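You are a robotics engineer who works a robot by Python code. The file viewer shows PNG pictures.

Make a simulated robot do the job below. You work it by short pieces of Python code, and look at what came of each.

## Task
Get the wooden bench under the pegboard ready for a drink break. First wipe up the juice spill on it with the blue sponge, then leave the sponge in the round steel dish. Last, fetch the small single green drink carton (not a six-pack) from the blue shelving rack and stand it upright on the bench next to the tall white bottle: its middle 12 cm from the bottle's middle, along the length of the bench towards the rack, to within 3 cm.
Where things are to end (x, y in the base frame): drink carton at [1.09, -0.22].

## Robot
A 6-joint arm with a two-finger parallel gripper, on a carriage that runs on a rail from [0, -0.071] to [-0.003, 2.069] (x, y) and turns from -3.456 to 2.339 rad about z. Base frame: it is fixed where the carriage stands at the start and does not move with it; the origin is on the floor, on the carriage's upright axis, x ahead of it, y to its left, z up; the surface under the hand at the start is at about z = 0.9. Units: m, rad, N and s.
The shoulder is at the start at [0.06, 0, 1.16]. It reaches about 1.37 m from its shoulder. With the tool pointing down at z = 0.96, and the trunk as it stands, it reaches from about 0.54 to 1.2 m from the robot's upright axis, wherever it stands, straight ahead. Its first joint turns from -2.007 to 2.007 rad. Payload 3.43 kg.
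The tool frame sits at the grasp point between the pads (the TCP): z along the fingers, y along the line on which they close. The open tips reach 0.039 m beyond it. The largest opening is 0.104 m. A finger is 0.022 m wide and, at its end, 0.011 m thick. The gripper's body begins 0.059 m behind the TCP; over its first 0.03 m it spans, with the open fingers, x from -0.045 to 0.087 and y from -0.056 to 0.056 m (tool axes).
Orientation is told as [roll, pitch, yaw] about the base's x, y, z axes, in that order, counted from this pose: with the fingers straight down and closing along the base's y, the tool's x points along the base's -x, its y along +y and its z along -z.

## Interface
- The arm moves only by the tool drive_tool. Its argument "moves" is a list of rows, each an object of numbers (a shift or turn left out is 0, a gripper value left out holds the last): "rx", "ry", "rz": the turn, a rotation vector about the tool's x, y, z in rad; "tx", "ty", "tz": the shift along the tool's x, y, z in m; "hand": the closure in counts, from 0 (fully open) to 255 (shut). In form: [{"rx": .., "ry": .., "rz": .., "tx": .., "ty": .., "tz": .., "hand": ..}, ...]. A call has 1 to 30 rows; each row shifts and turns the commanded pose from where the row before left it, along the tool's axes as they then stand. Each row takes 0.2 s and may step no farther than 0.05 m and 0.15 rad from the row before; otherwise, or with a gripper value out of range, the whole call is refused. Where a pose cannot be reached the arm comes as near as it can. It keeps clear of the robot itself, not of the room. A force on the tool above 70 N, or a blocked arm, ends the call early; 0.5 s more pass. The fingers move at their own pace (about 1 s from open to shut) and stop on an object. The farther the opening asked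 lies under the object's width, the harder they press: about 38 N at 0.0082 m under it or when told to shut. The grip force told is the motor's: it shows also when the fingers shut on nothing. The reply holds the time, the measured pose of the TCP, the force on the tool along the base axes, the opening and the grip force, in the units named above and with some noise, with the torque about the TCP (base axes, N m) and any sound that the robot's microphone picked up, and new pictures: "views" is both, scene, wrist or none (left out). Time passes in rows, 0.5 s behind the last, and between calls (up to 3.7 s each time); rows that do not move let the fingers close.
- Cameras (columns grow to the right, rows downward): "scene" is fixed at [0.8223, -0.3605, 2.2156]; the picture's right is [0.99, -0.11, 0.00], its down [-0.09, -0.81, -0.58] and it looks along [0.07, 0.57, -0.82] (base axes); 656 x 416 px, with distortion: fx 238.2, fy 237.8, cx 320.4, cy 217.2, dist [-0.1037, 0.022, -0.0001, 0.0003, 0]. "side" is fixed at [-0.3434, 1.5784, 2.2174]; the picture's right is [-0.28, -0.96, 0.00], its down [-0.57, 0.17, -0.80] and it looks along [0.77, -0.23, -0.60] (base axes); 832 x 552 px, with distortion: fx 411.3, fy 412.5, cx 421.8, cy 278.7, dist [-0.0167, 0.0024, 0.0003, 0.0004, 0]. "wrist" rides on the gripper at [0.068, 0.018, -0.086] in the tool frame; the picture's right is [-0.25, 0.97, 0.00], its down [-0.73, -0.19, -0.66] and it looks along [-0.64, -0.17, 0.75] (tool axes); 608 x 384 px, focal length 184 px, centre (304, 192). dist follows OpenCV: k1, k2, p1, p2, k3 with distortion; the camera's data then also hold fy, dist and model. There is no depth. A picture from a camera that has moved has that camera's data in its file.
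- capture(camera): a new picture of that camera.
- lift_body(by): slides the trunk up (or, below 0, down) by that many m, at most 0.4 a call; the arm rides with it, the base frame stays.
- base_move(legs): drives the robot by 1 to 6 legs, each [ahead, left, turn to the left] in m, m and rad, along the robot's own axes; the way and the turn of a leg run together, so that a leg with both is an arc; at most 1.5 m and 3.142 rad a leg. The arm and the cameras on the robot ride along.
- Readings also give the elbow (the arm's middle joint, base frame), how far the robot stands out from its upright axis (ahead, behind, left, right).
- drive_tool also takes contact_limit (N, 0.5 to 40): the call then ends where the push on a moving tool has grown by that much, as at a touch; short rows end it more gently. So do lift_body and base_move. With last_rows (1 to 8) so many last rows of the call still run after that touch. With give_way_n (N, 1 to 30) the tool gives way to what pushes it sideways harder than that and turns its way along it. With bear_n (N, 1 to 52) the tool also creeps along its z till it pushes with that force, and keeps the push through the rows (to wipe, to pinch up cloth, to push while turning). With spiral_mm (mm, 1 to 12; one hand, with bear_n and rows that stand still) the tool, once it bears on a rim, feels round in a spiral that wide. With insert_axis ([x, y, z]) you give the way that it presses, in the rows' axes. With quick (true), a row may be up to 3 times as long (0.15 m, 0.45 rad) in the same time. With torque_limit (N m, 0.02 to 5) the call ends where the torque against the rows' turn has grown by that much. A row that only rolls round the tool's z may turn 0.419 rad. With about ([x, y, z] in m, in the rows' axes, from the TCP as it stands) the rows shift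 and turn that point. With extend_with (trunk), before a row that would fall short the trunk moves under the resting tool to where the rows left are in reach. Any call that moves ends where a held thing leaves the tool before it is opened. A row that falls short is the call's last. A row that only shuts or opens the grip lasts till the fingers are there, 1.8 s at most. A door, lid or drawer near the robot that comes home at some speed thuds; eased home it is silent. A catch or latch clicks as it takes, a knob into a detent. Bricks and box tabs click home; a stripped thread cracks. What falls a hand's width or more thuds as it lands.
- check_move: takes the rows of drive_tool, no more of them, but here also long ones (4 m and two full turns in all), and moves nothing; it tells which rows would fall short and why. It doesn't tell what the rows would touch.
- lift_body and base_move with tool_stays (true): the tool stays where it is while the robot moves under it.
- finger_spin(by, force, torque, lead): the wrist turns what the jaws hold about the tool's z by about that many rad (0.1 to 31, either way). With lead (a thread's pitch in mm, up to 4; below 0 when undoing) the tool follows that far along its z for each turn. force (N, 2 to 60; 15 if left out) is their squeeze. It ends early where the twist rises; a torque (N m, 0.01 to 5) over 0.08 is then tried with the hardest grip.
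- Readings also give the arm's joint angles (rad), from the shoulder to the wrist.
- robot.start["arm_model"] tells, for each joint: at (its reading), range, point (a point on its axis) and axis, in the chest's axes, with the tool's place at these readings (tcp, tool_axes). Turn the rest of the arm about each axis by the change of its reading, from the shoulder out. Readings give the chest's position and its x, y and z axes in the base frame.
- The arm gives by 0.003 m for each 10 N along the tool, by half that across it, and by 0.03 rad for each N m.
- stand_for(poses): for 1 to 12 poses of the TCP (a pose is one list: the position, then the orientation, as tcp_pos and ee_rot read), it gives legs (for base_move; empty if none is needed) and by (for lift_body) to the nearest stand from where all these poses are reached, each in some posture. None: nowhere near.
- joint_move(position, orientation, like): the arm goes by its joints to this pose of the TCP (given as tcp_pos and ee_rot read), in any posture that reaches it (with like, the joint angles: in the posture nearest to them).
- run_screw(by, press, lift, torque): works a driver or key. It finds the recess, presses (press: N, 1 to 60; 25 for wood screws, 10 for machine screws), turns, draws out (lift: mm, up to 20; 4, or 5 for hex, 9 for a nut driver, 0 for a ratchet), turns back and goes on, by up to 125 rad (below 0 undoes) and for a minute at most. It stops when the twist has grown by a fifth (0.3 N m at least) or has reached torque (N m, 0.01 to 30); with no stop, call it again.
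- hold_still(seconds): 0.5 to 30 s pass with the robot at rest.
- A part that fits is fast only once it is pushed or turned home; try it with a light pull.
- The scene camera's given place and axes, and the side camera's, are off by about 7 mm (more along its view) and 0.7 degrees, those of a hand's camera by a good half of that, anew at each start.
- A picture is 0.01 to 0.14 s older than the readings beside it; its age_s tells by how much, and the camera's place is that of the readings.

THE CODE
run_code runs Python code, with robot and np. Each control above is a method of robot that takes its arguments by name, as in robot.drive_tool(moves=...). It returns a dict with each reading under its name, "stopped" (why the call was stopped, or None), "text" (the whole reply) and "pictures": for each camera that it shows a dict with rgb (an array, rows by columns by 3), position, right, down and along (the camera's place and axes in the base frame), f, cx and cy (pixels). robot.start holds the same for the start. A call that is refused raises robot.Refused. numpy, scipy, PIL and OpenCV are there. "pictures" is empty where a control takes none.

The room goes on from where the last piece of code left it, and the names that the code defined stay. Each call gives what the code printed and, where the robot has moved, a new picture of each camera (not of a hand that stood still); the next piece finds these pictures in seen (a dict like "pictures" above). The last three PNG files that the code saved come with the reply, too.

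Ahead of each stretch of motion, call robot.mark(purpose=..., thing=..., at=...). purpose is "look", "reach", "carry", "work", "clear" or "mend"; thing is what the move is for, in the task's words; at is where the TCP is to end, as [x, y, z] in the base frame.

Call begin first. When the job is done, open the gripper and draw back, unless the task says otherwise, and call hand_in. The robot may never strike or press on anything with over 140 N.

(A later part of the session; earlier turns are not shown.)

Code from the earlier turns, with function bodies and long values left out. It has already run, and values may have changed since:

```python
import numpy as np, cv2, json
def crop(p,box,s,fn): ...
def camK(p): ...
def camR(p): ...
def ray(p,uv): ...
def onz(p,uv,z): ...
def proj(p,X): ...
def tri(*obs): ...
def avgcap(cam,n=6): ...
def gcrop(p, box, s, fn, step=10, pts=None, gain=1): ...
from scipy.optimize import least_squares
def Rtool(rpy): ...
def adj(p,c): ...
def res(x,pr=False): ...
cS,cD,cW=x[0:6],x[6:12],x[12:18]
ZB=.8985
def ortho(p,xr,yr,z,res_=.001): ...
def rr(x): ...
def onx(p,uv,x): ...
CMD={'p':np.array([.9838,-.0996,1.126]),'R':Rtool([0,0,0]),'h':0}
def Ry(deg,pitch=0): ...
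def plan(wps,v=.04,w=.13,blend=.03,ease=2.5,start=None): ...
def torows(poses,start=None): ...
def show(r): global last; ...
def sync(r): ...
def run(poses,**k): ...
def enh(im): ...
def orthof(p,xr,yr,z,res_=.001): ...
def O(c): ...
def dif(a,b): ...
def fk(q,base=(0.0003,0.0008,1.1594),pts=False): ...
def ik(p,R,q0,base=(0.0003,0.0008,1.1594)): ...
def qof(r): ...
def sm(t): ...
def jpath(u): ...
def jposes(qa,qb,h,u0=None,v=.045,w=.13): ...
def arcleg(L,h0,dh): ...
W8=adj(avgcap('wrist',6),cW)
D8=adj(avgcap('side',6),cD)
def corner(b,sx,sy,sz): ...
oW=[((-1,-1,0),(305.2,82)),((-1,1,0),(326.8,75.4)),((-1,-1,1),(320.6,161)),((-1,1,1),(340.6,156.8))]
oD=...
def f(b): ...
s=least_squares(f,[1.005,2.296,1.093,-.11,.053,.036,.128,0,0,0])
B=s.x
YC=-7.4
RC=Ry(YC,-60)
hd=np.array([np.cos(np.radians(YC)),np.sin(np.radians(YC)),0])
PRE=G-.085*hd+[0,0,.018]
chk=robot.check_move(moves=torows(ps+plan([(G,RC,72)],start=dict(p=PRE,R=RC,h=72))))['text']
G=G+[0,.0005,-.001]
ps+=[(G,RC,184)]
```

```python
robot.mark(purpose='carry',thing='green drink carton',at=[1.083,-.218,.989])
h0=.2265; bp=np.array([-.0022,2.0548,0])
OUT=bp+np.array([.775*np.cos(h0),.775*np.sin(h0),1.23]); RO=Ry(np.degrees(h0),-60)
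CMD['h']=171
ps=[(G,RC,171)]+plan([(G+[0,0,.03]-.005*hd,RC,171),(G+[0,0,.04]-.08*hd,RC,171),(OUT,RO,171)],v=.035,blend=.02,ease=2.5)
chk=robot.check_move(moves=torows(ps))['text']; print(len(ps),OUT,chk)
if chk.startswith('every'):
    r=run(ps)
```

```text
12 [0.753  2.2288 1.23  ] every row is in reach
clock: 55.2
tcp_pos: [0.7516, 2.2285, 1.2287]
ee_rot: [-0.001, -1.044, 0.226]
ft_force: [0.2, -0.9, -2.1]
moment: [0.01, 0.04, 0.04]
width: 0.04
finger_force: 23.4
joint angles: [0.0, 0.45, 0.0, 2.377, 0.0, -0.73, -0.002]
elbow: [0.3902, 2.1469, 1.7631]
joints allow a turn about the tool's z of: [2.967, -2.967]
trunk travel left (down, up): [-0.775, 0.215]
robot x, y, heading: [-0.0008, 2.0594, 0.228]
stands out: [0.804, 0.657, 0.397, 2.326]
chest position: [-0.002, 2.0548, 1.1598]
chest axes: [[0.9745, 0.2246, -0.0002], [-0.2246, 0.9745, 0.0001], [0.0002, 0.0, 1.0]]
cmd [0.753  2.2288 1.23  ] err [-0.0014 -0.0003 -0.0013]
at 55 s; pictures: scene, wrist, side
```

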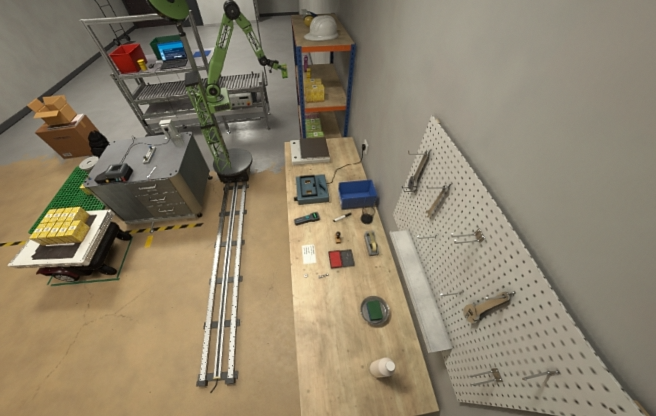

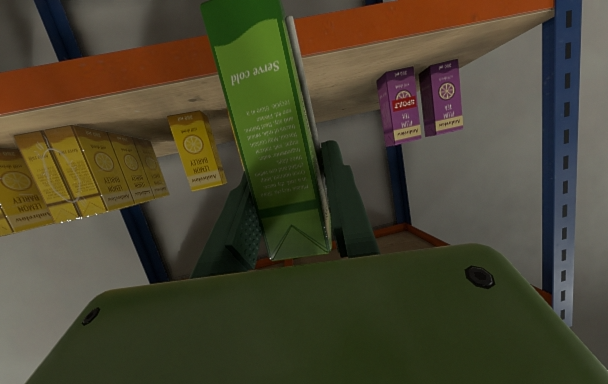

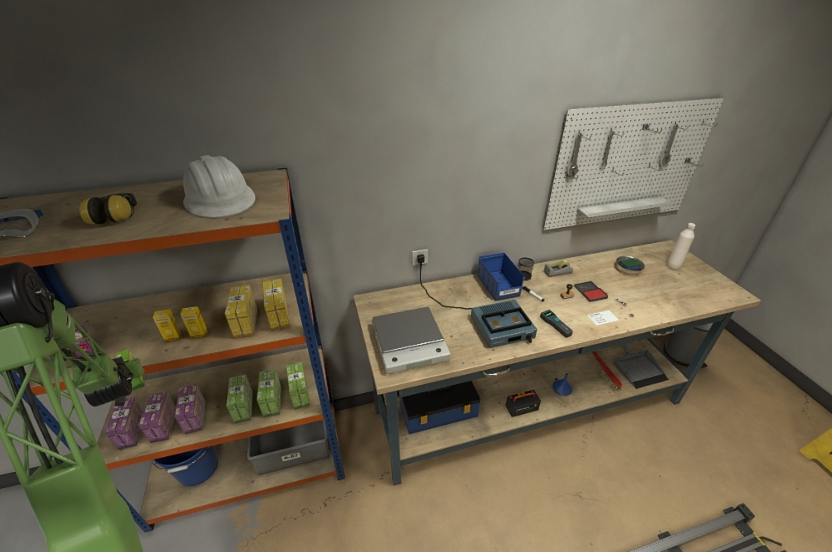

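```python
S10=adj(avgcap('scene',6),cS); D10=adj(avgcap('side',6),cD)
def circ(c,r_,z): return [[c[0]+r_*np.cos(a),c[1]+r_*np.sin(a),z] for a in np.linspace(0,2*np.pi,16,endpoint=False)]
BT=(1.0925,-.3375)
pts=circ(BT,.038,ZB)+circ(BT,.038,1.1)+[[1.091,-.219,ZB]]
gcrop(S10,(290,280,410,390),9,'a.png',pts=proj(S10,pts))
gcrop(D10,(605,215,705,325),9,'b.png',pts=proj(D10,pts))
robot.mark(purpose='carry',thing='green drink carton',at=[1.083,-.218,.989])
legs=[arcleg(-.75,.228,0),arcleg(-1.33,.228,-.41)]; print(legs)
r=robot.base_move(legs=legs); show(r); sync(r)
```

```text
[[-0.16849947564384096, -0.7308276330351436, 0.0], [-0.02892798664806401, -1.3390502964109612, -0.41]]
clock: 66.3
tcp_pos: [0.7631, -0.177, 1.2294]
ee_rot: [-0.002, -1.043, -0.178]
ft_force: [-0.3, 0.4, -2.9]
moment: [0.0, 0.02, 0.01]
width: 0.04
finger_force: 23.2
joint angles: [-0.002, 0.452, 0.0, 2.375, 0.003, -0.73, -0.003]
elbow: [0.3973, -0.113, 1.7639]
trunk travel left (down, up): [-0.775, 0.215]
robot x, y, heading: [-0.0025, -0.0376, -0.177]
stands out: [0.804, 0.55, 2.326, 0.281]
chest position: [0.0011, -0.0387, 1.1607]
chest axes: [[0.9842, -0.177, -0.0004], [0.177, 0.9842, 0.0], [0.0004, -0.0001, 1.0]]
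at 66 s; pictures: scene, wrist, side, a.png, b.png
```

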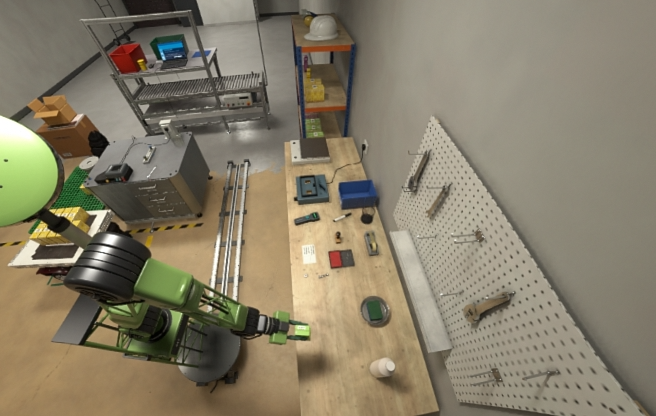

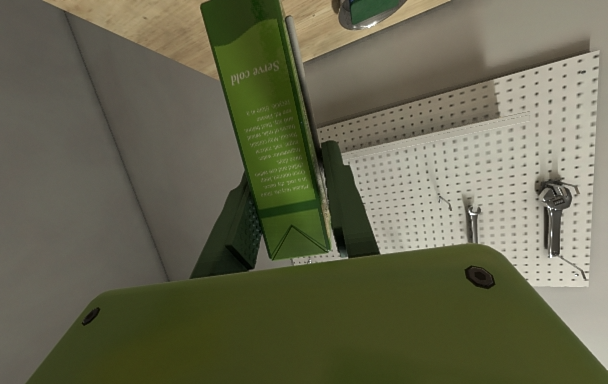

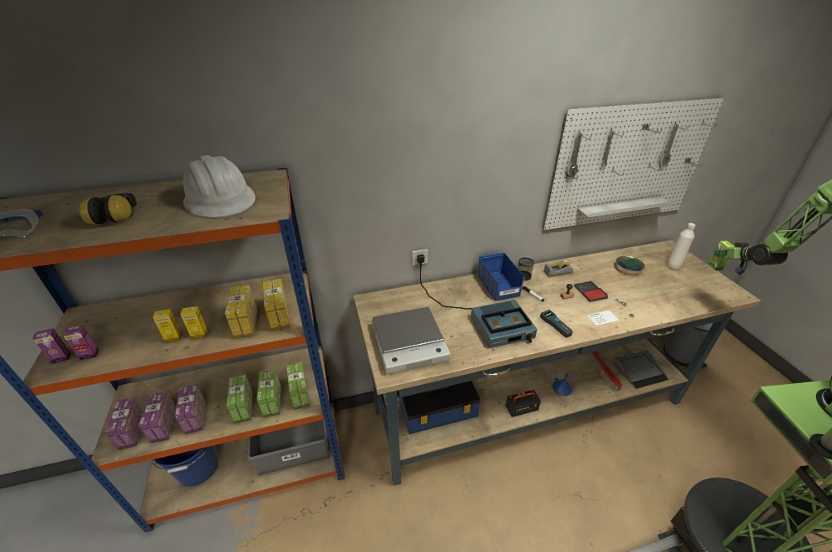

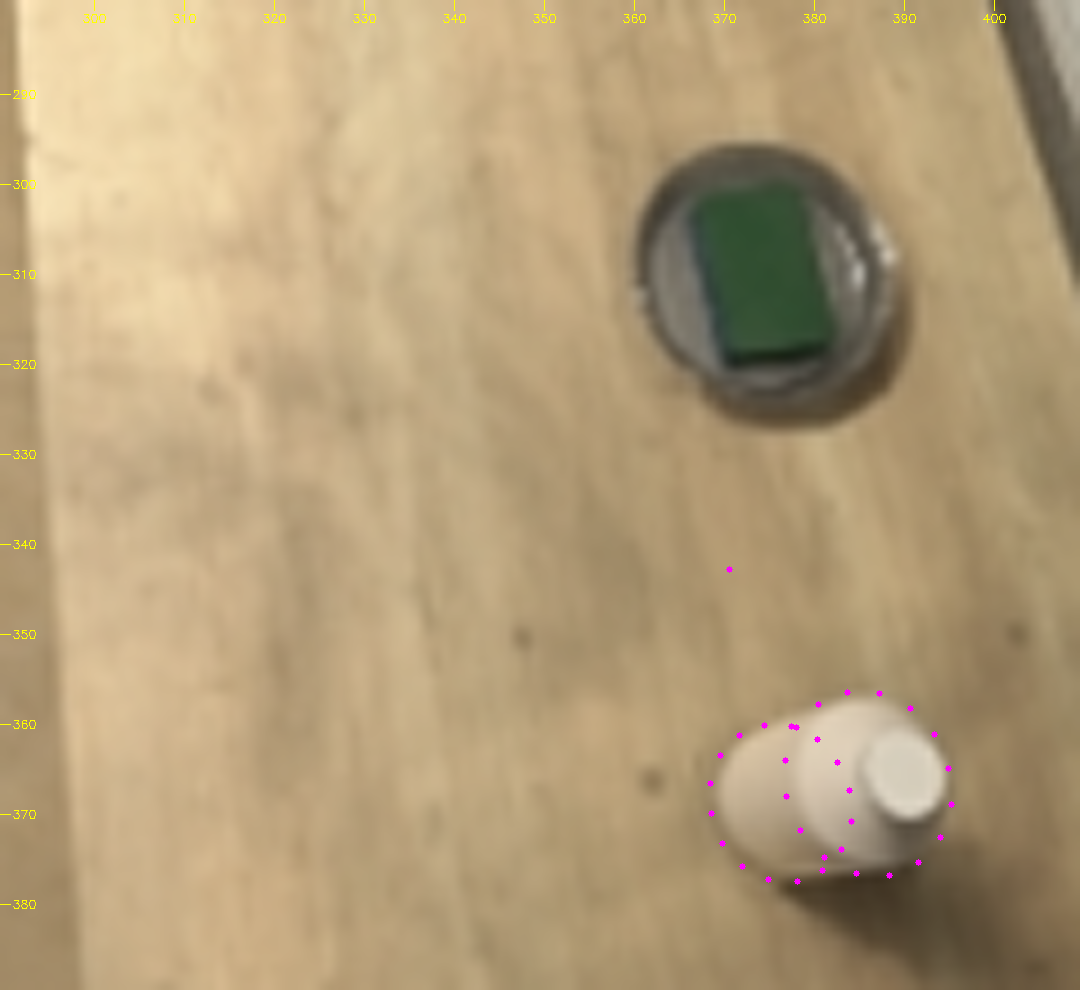

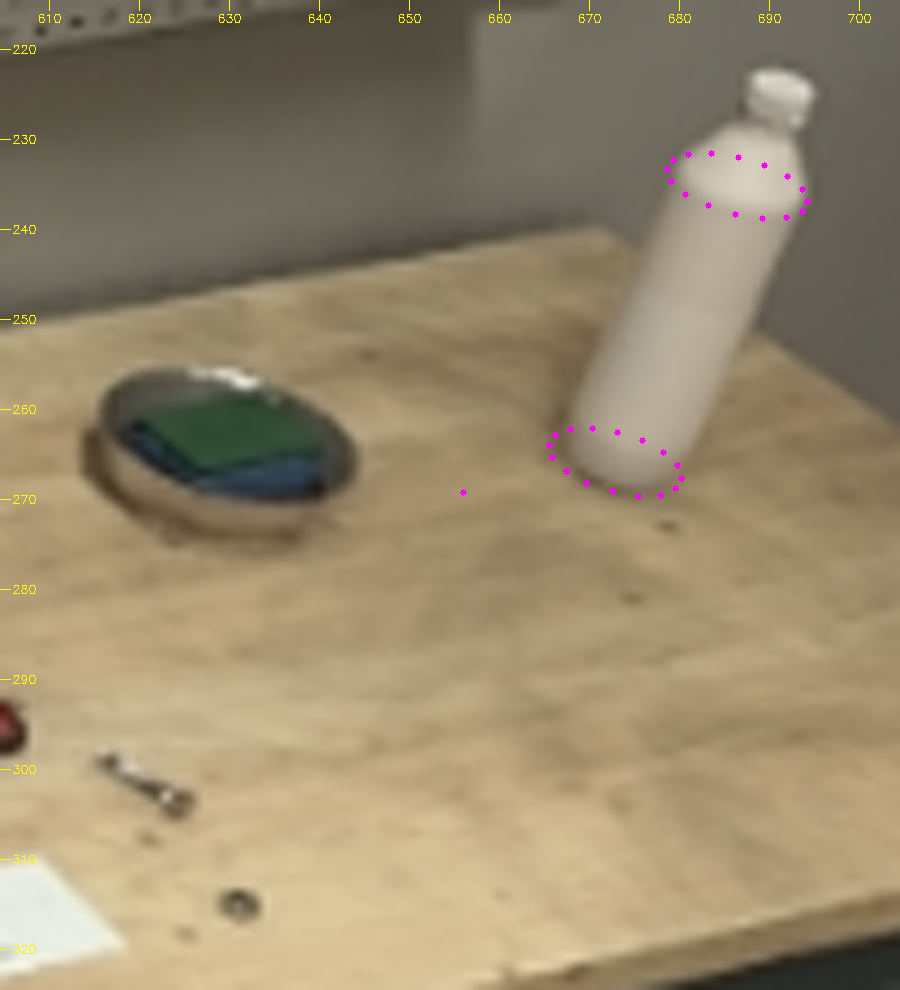

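```python
W11=adj(avgcap('wrist',5),cW)
gcrop(W11,(180,0,380,280),4,'a.png',gain=1.7)
Rt=Rtool(last['ee_rot']); Tp=np.array(last['tcp_pos']); yw=last['ee_rot'][2]
Bh=np.array([Tp[0]+.008*np.cos(yw),Tp[1]+.008*np.sin(yw),Tp[2]-.09,yw,.052,.0342,.125])
gcrop(W11,(180,0,380,280),4,'a.png',gain=1.7,pts=proj(W11,[corner(Bh,-1,sy,sz) for sy in(-1,1) for sz in np.linspace(0,1,9)]))
```

```text
at 66 s; pictures: a.png
```

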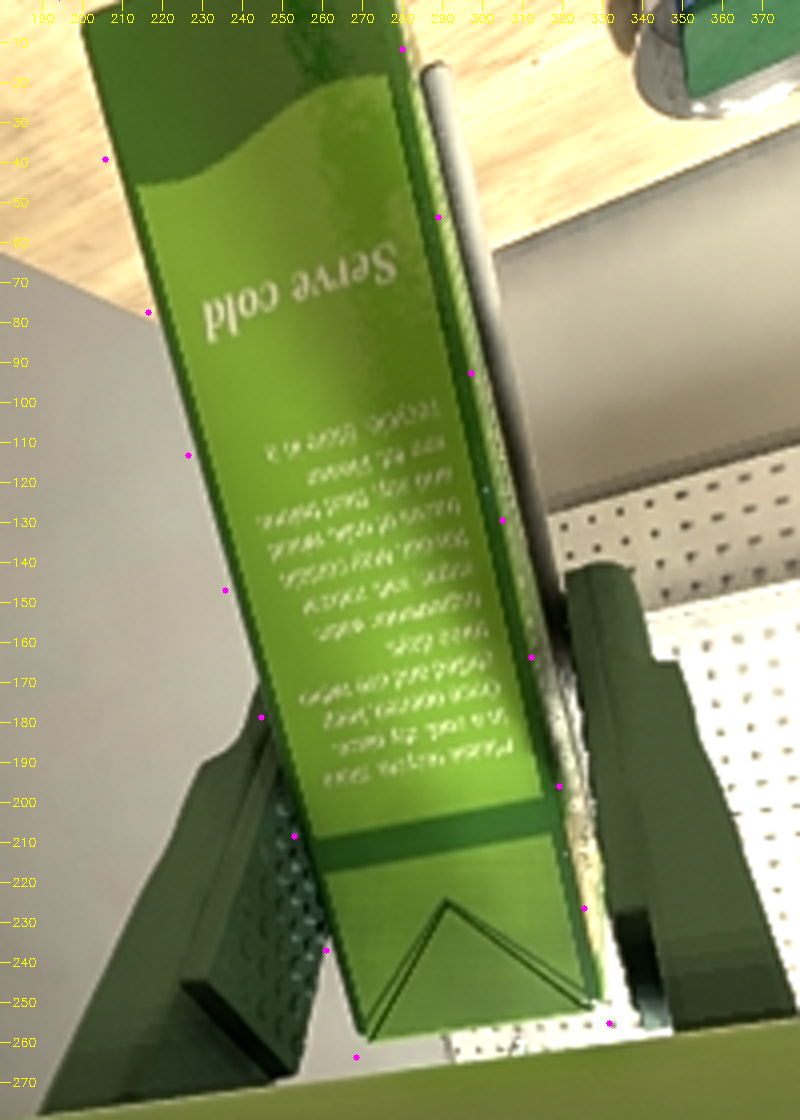

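```python
YP=-10.; RP=Ry(YP,-60); hp=np.array([np.cos(np.radians(YP)),np.sin(np.radians(YP)),0])
PL=np.array([1.0915,-.2185,ZB+.091])-.011*hp
robot.mark(purpose='carry',thing='green drink carton',at=list(map(float,PL)))
ps=plan([(PL+[0,0,.07]-.01*hp,RP,171),(PL+[0,0,.016],RP,171)],v=.038,blend=.03,ease=3)
chk=robot.check_move(moves=torows(ps))['text']; print(len(ps),PL,chk)
if chk.startswith('every'):
    r=run(ps)
    if not r['stopped']:
        ps=plan([(PL+[0,0,-.008],RP,171)],v=.003,ease=1)
        r=run(ps,contact_limit=3)
```

```text
14 [ 1.0807 -0.2166  0.9895] every row is in reach
clock: 69.5
tcp_pos: [1.0822, -0.2184, 1.0046]
ee_rot: [0.001, -1.049, -0.169]
ft_force: [0.0, 0.3, -3.0]
moment: [-0.03, 0.08, -0.02]
width: 0.04
finger_force: 22.6
joint angles: [-0.017, 0.986, 0.0, 1.686, 0.017, -0.581, -0.009]
elbow: [0.6537, -0.1473, 1.5024]
joints allow a turn about the tool's z of: [2.967, -2.967]
trunk travel left (down, up): [-0.775, 0.215]
robot x, y, heading: [-0.0024, -0.0378, -0.177]
stands out: [1.126, 0.55, 2.326, 0.281]
chest position: [0.0009, -0.0389, 1.1607]
chest axes: [[0.9842, -0.177, -0.0002], [0.177, 0.9842, 0.0001], [0.0002, -0.0001, 1.0]]
cmd [ 1.0807 -0.2166  1.0055] err [ 0.0015 -0.0018 -0.0009]
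clock: 71.4
tcp_pos: [1.0823, -0.2165, 0.9933]
ee_rot: [-0.001, -1.049, -0.169]
ft_force: [0.3, -0.1, -0.8]
moment: [-0.03, 0.06, 0.0]
width: 0.04
finger_force: 23.2
joint angles: [-0.019, 1.002, 0.0, 1.688, 0.017, -0.595, -0.01]
elbow: [0.656, -0.144, 1.4926]
joints allow a turn about the tool's z of: [2.967, -2.967]
trunk travel left (down, up): [-0.775, 0.215]
robot x, y, heading: [-0.0025, -0.0378, -0.177]
stands out: [1.125, 0.55, 2.326, 0.281]
chest position: [0.0008, -0.0388, 1.1607]
chest axes: [[0.9842, -0.177, 0.0], [0.177, 0.9842, 0.0], [0.0, 0.0, 1.0]]
stopped in row 7: the force on the tool changed by as much as was asked; the commanded pose now lies on the row's line, as far along as the tool got
cmd [ 1.0823 -0.2165  0.9933] err [0. 0. 0.]
at 71 s; pictures: scene, wrist, side
```

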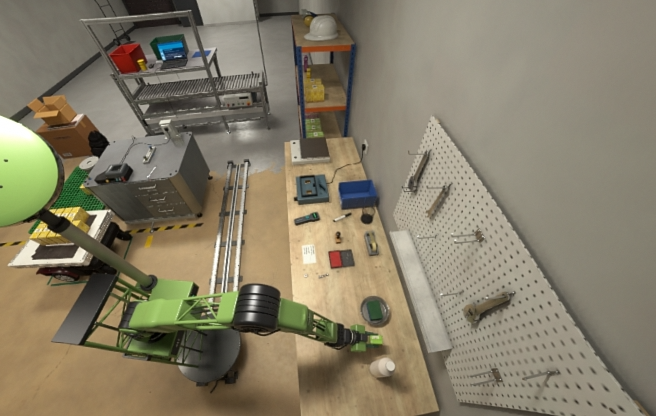

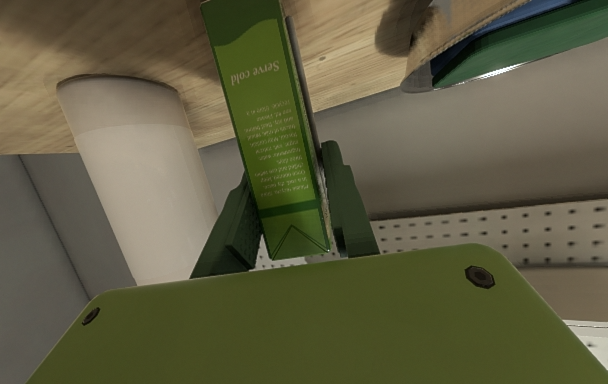

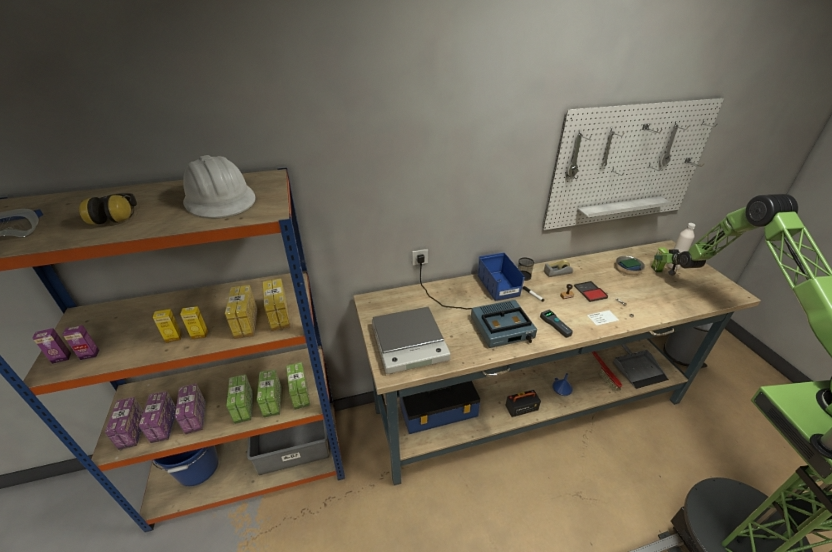

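```python
p,R=CMD['p'].copy(),CMD['R'].copy()
END=p-.21*hp+[0,0,.12]
robot.mark(purpose='clear',thing='green drink carton',at=list(map(float,END)))
CMD['h']=82
ps=[(p,R,82)]+plan([(p-.09*hp+[0,0,.035],None,82),(END,None,0)],v=.032,blend=.02,ease=2.5)
r=run(ps)
W12=adj(avgcap('wrist',5),cW); S12=adj(avgcap('scene',6),cS); D12=adj(avgcap('side',6),cD)
Bf=np.array([1.0925,-.2185,ZB,np.radians(-10),.052,.0342,.125]); cp=[corner(Bf,a,b,c) for a in(-1,1) for b in(-1,1) for c in(0,1)]
gcrop(S12,(290,280,410,390),9,'a.png',pts=proj(S12,cp+circ(BT,.036,ZB)))
gcrop(D12,(605,215,705,325),9,'b.png',pts=proj(D12,cp))
gcrop(W12,(180,0,420,200),5,'c.png',gain=1.4,pts=proj(W12,cp))
```

```text
clock: 74.7
tcp_pos: [0.874, -0.179, 1.1124]
ee_rot: [0.0, -1.052, -0.167]
ft_force: [0.0, -0.6, 0.5]
moment: [0.02, 0.0, 0.01]
width: 0.1025
finger_force: 0.0
joint angles: [-0.026, 0.707, 0.0, 2.194, 0.023, -0.812, -0.007]
elbow: [0.5356, -0.1251, 1.6508]
joints allow a turn about the tool's z of: [2.967, -2.967]
trunk travel left (down, up): [-0.775, 0.215]
robot x, y, heading: [-0.0025, -0.0378, -0.177]
stands out: [0.924, 0.55, 2.326, 0.281]
chest position: [0.0009, -0.0388, 1.1607]
chest axes: [[0.9842, -0.177, -0.0002], [0.177, 0.9842, 0.0], [0.0002, 0.0, 1.0]]
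cmd [ 0.8755 -0.18    1.1133] err [-0.0015  0.001  -0.0009]
at 75 s; pictures: scene, wrist, side, a.png, b.png, c.png
```

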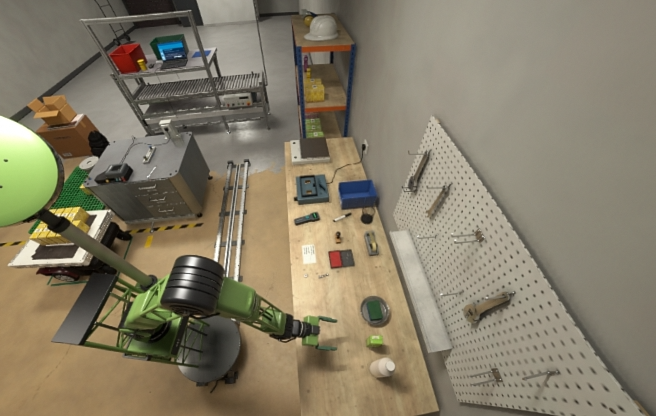

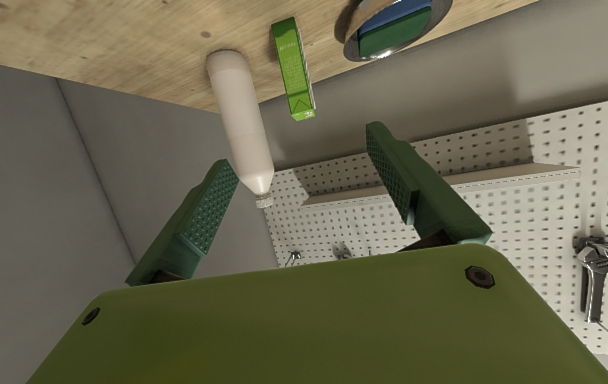

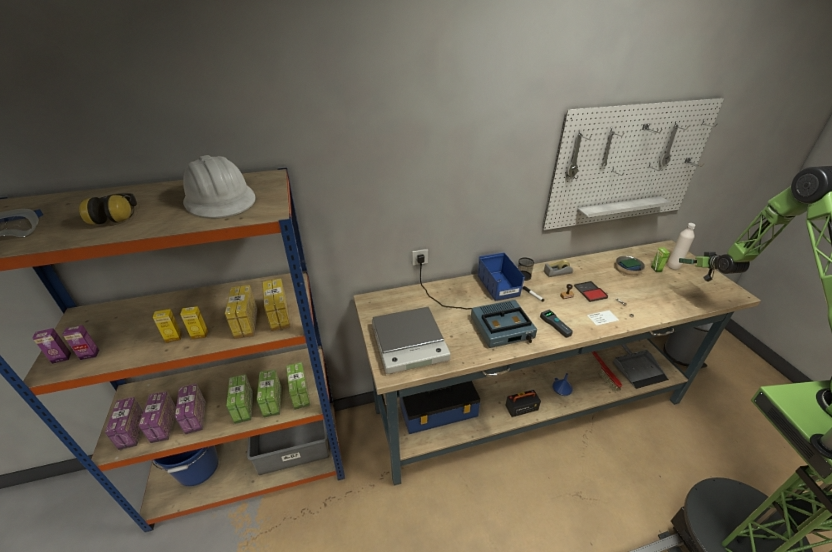

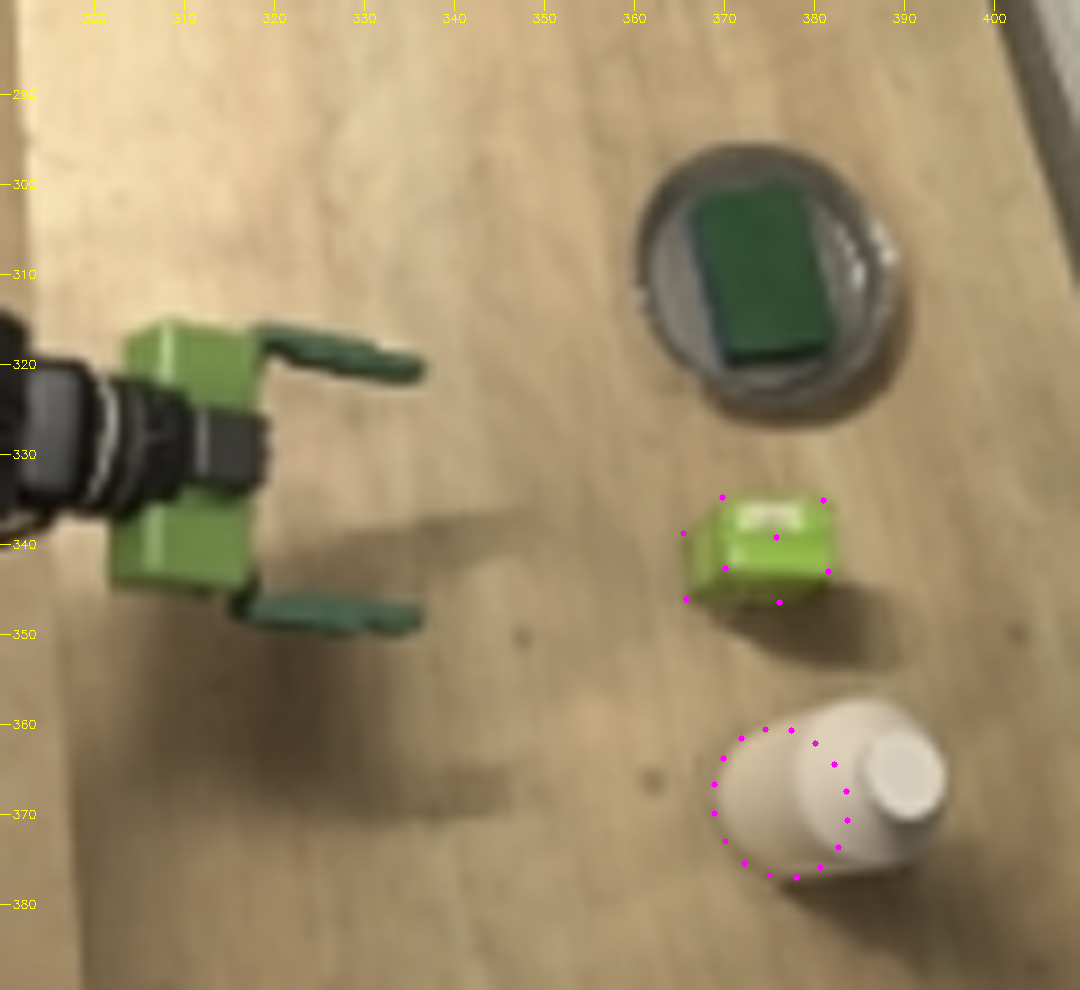

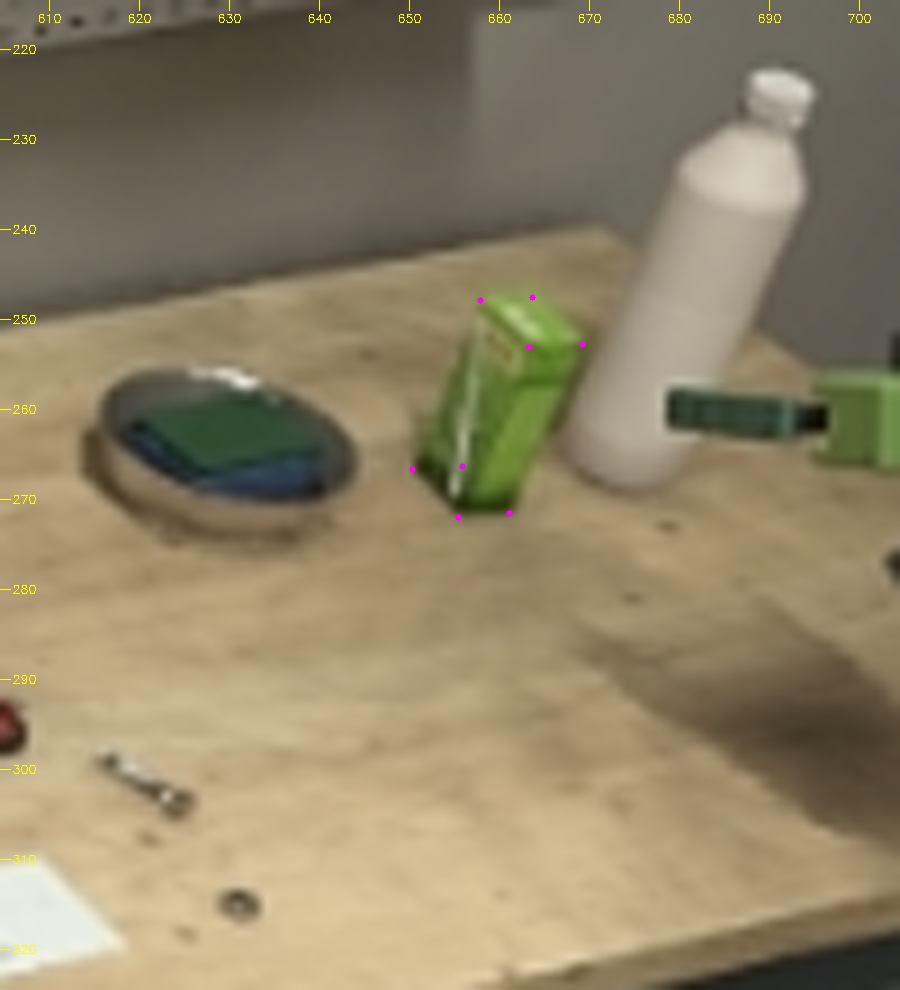

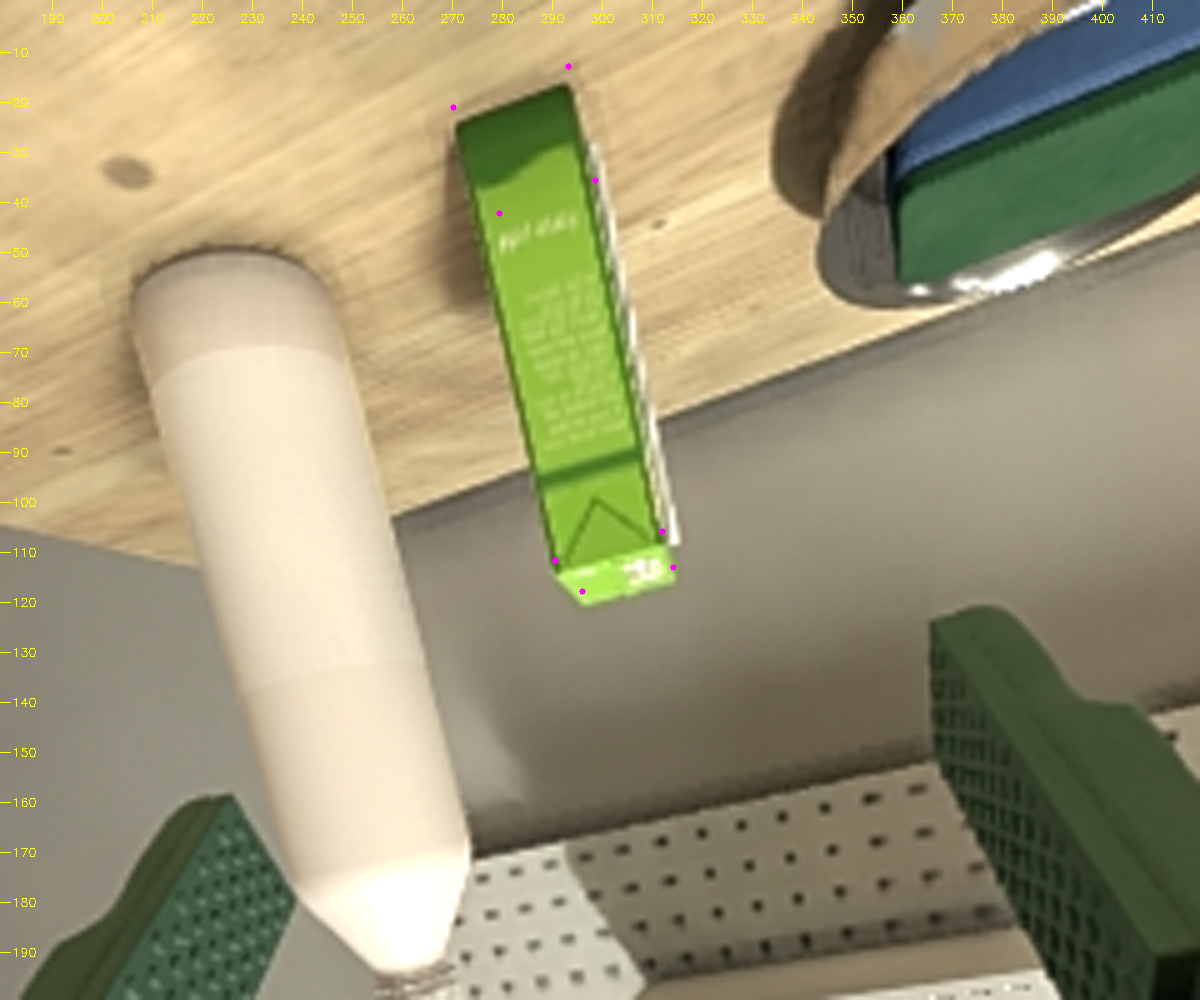

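Request:
hand_in()

```text
Handed in.
```

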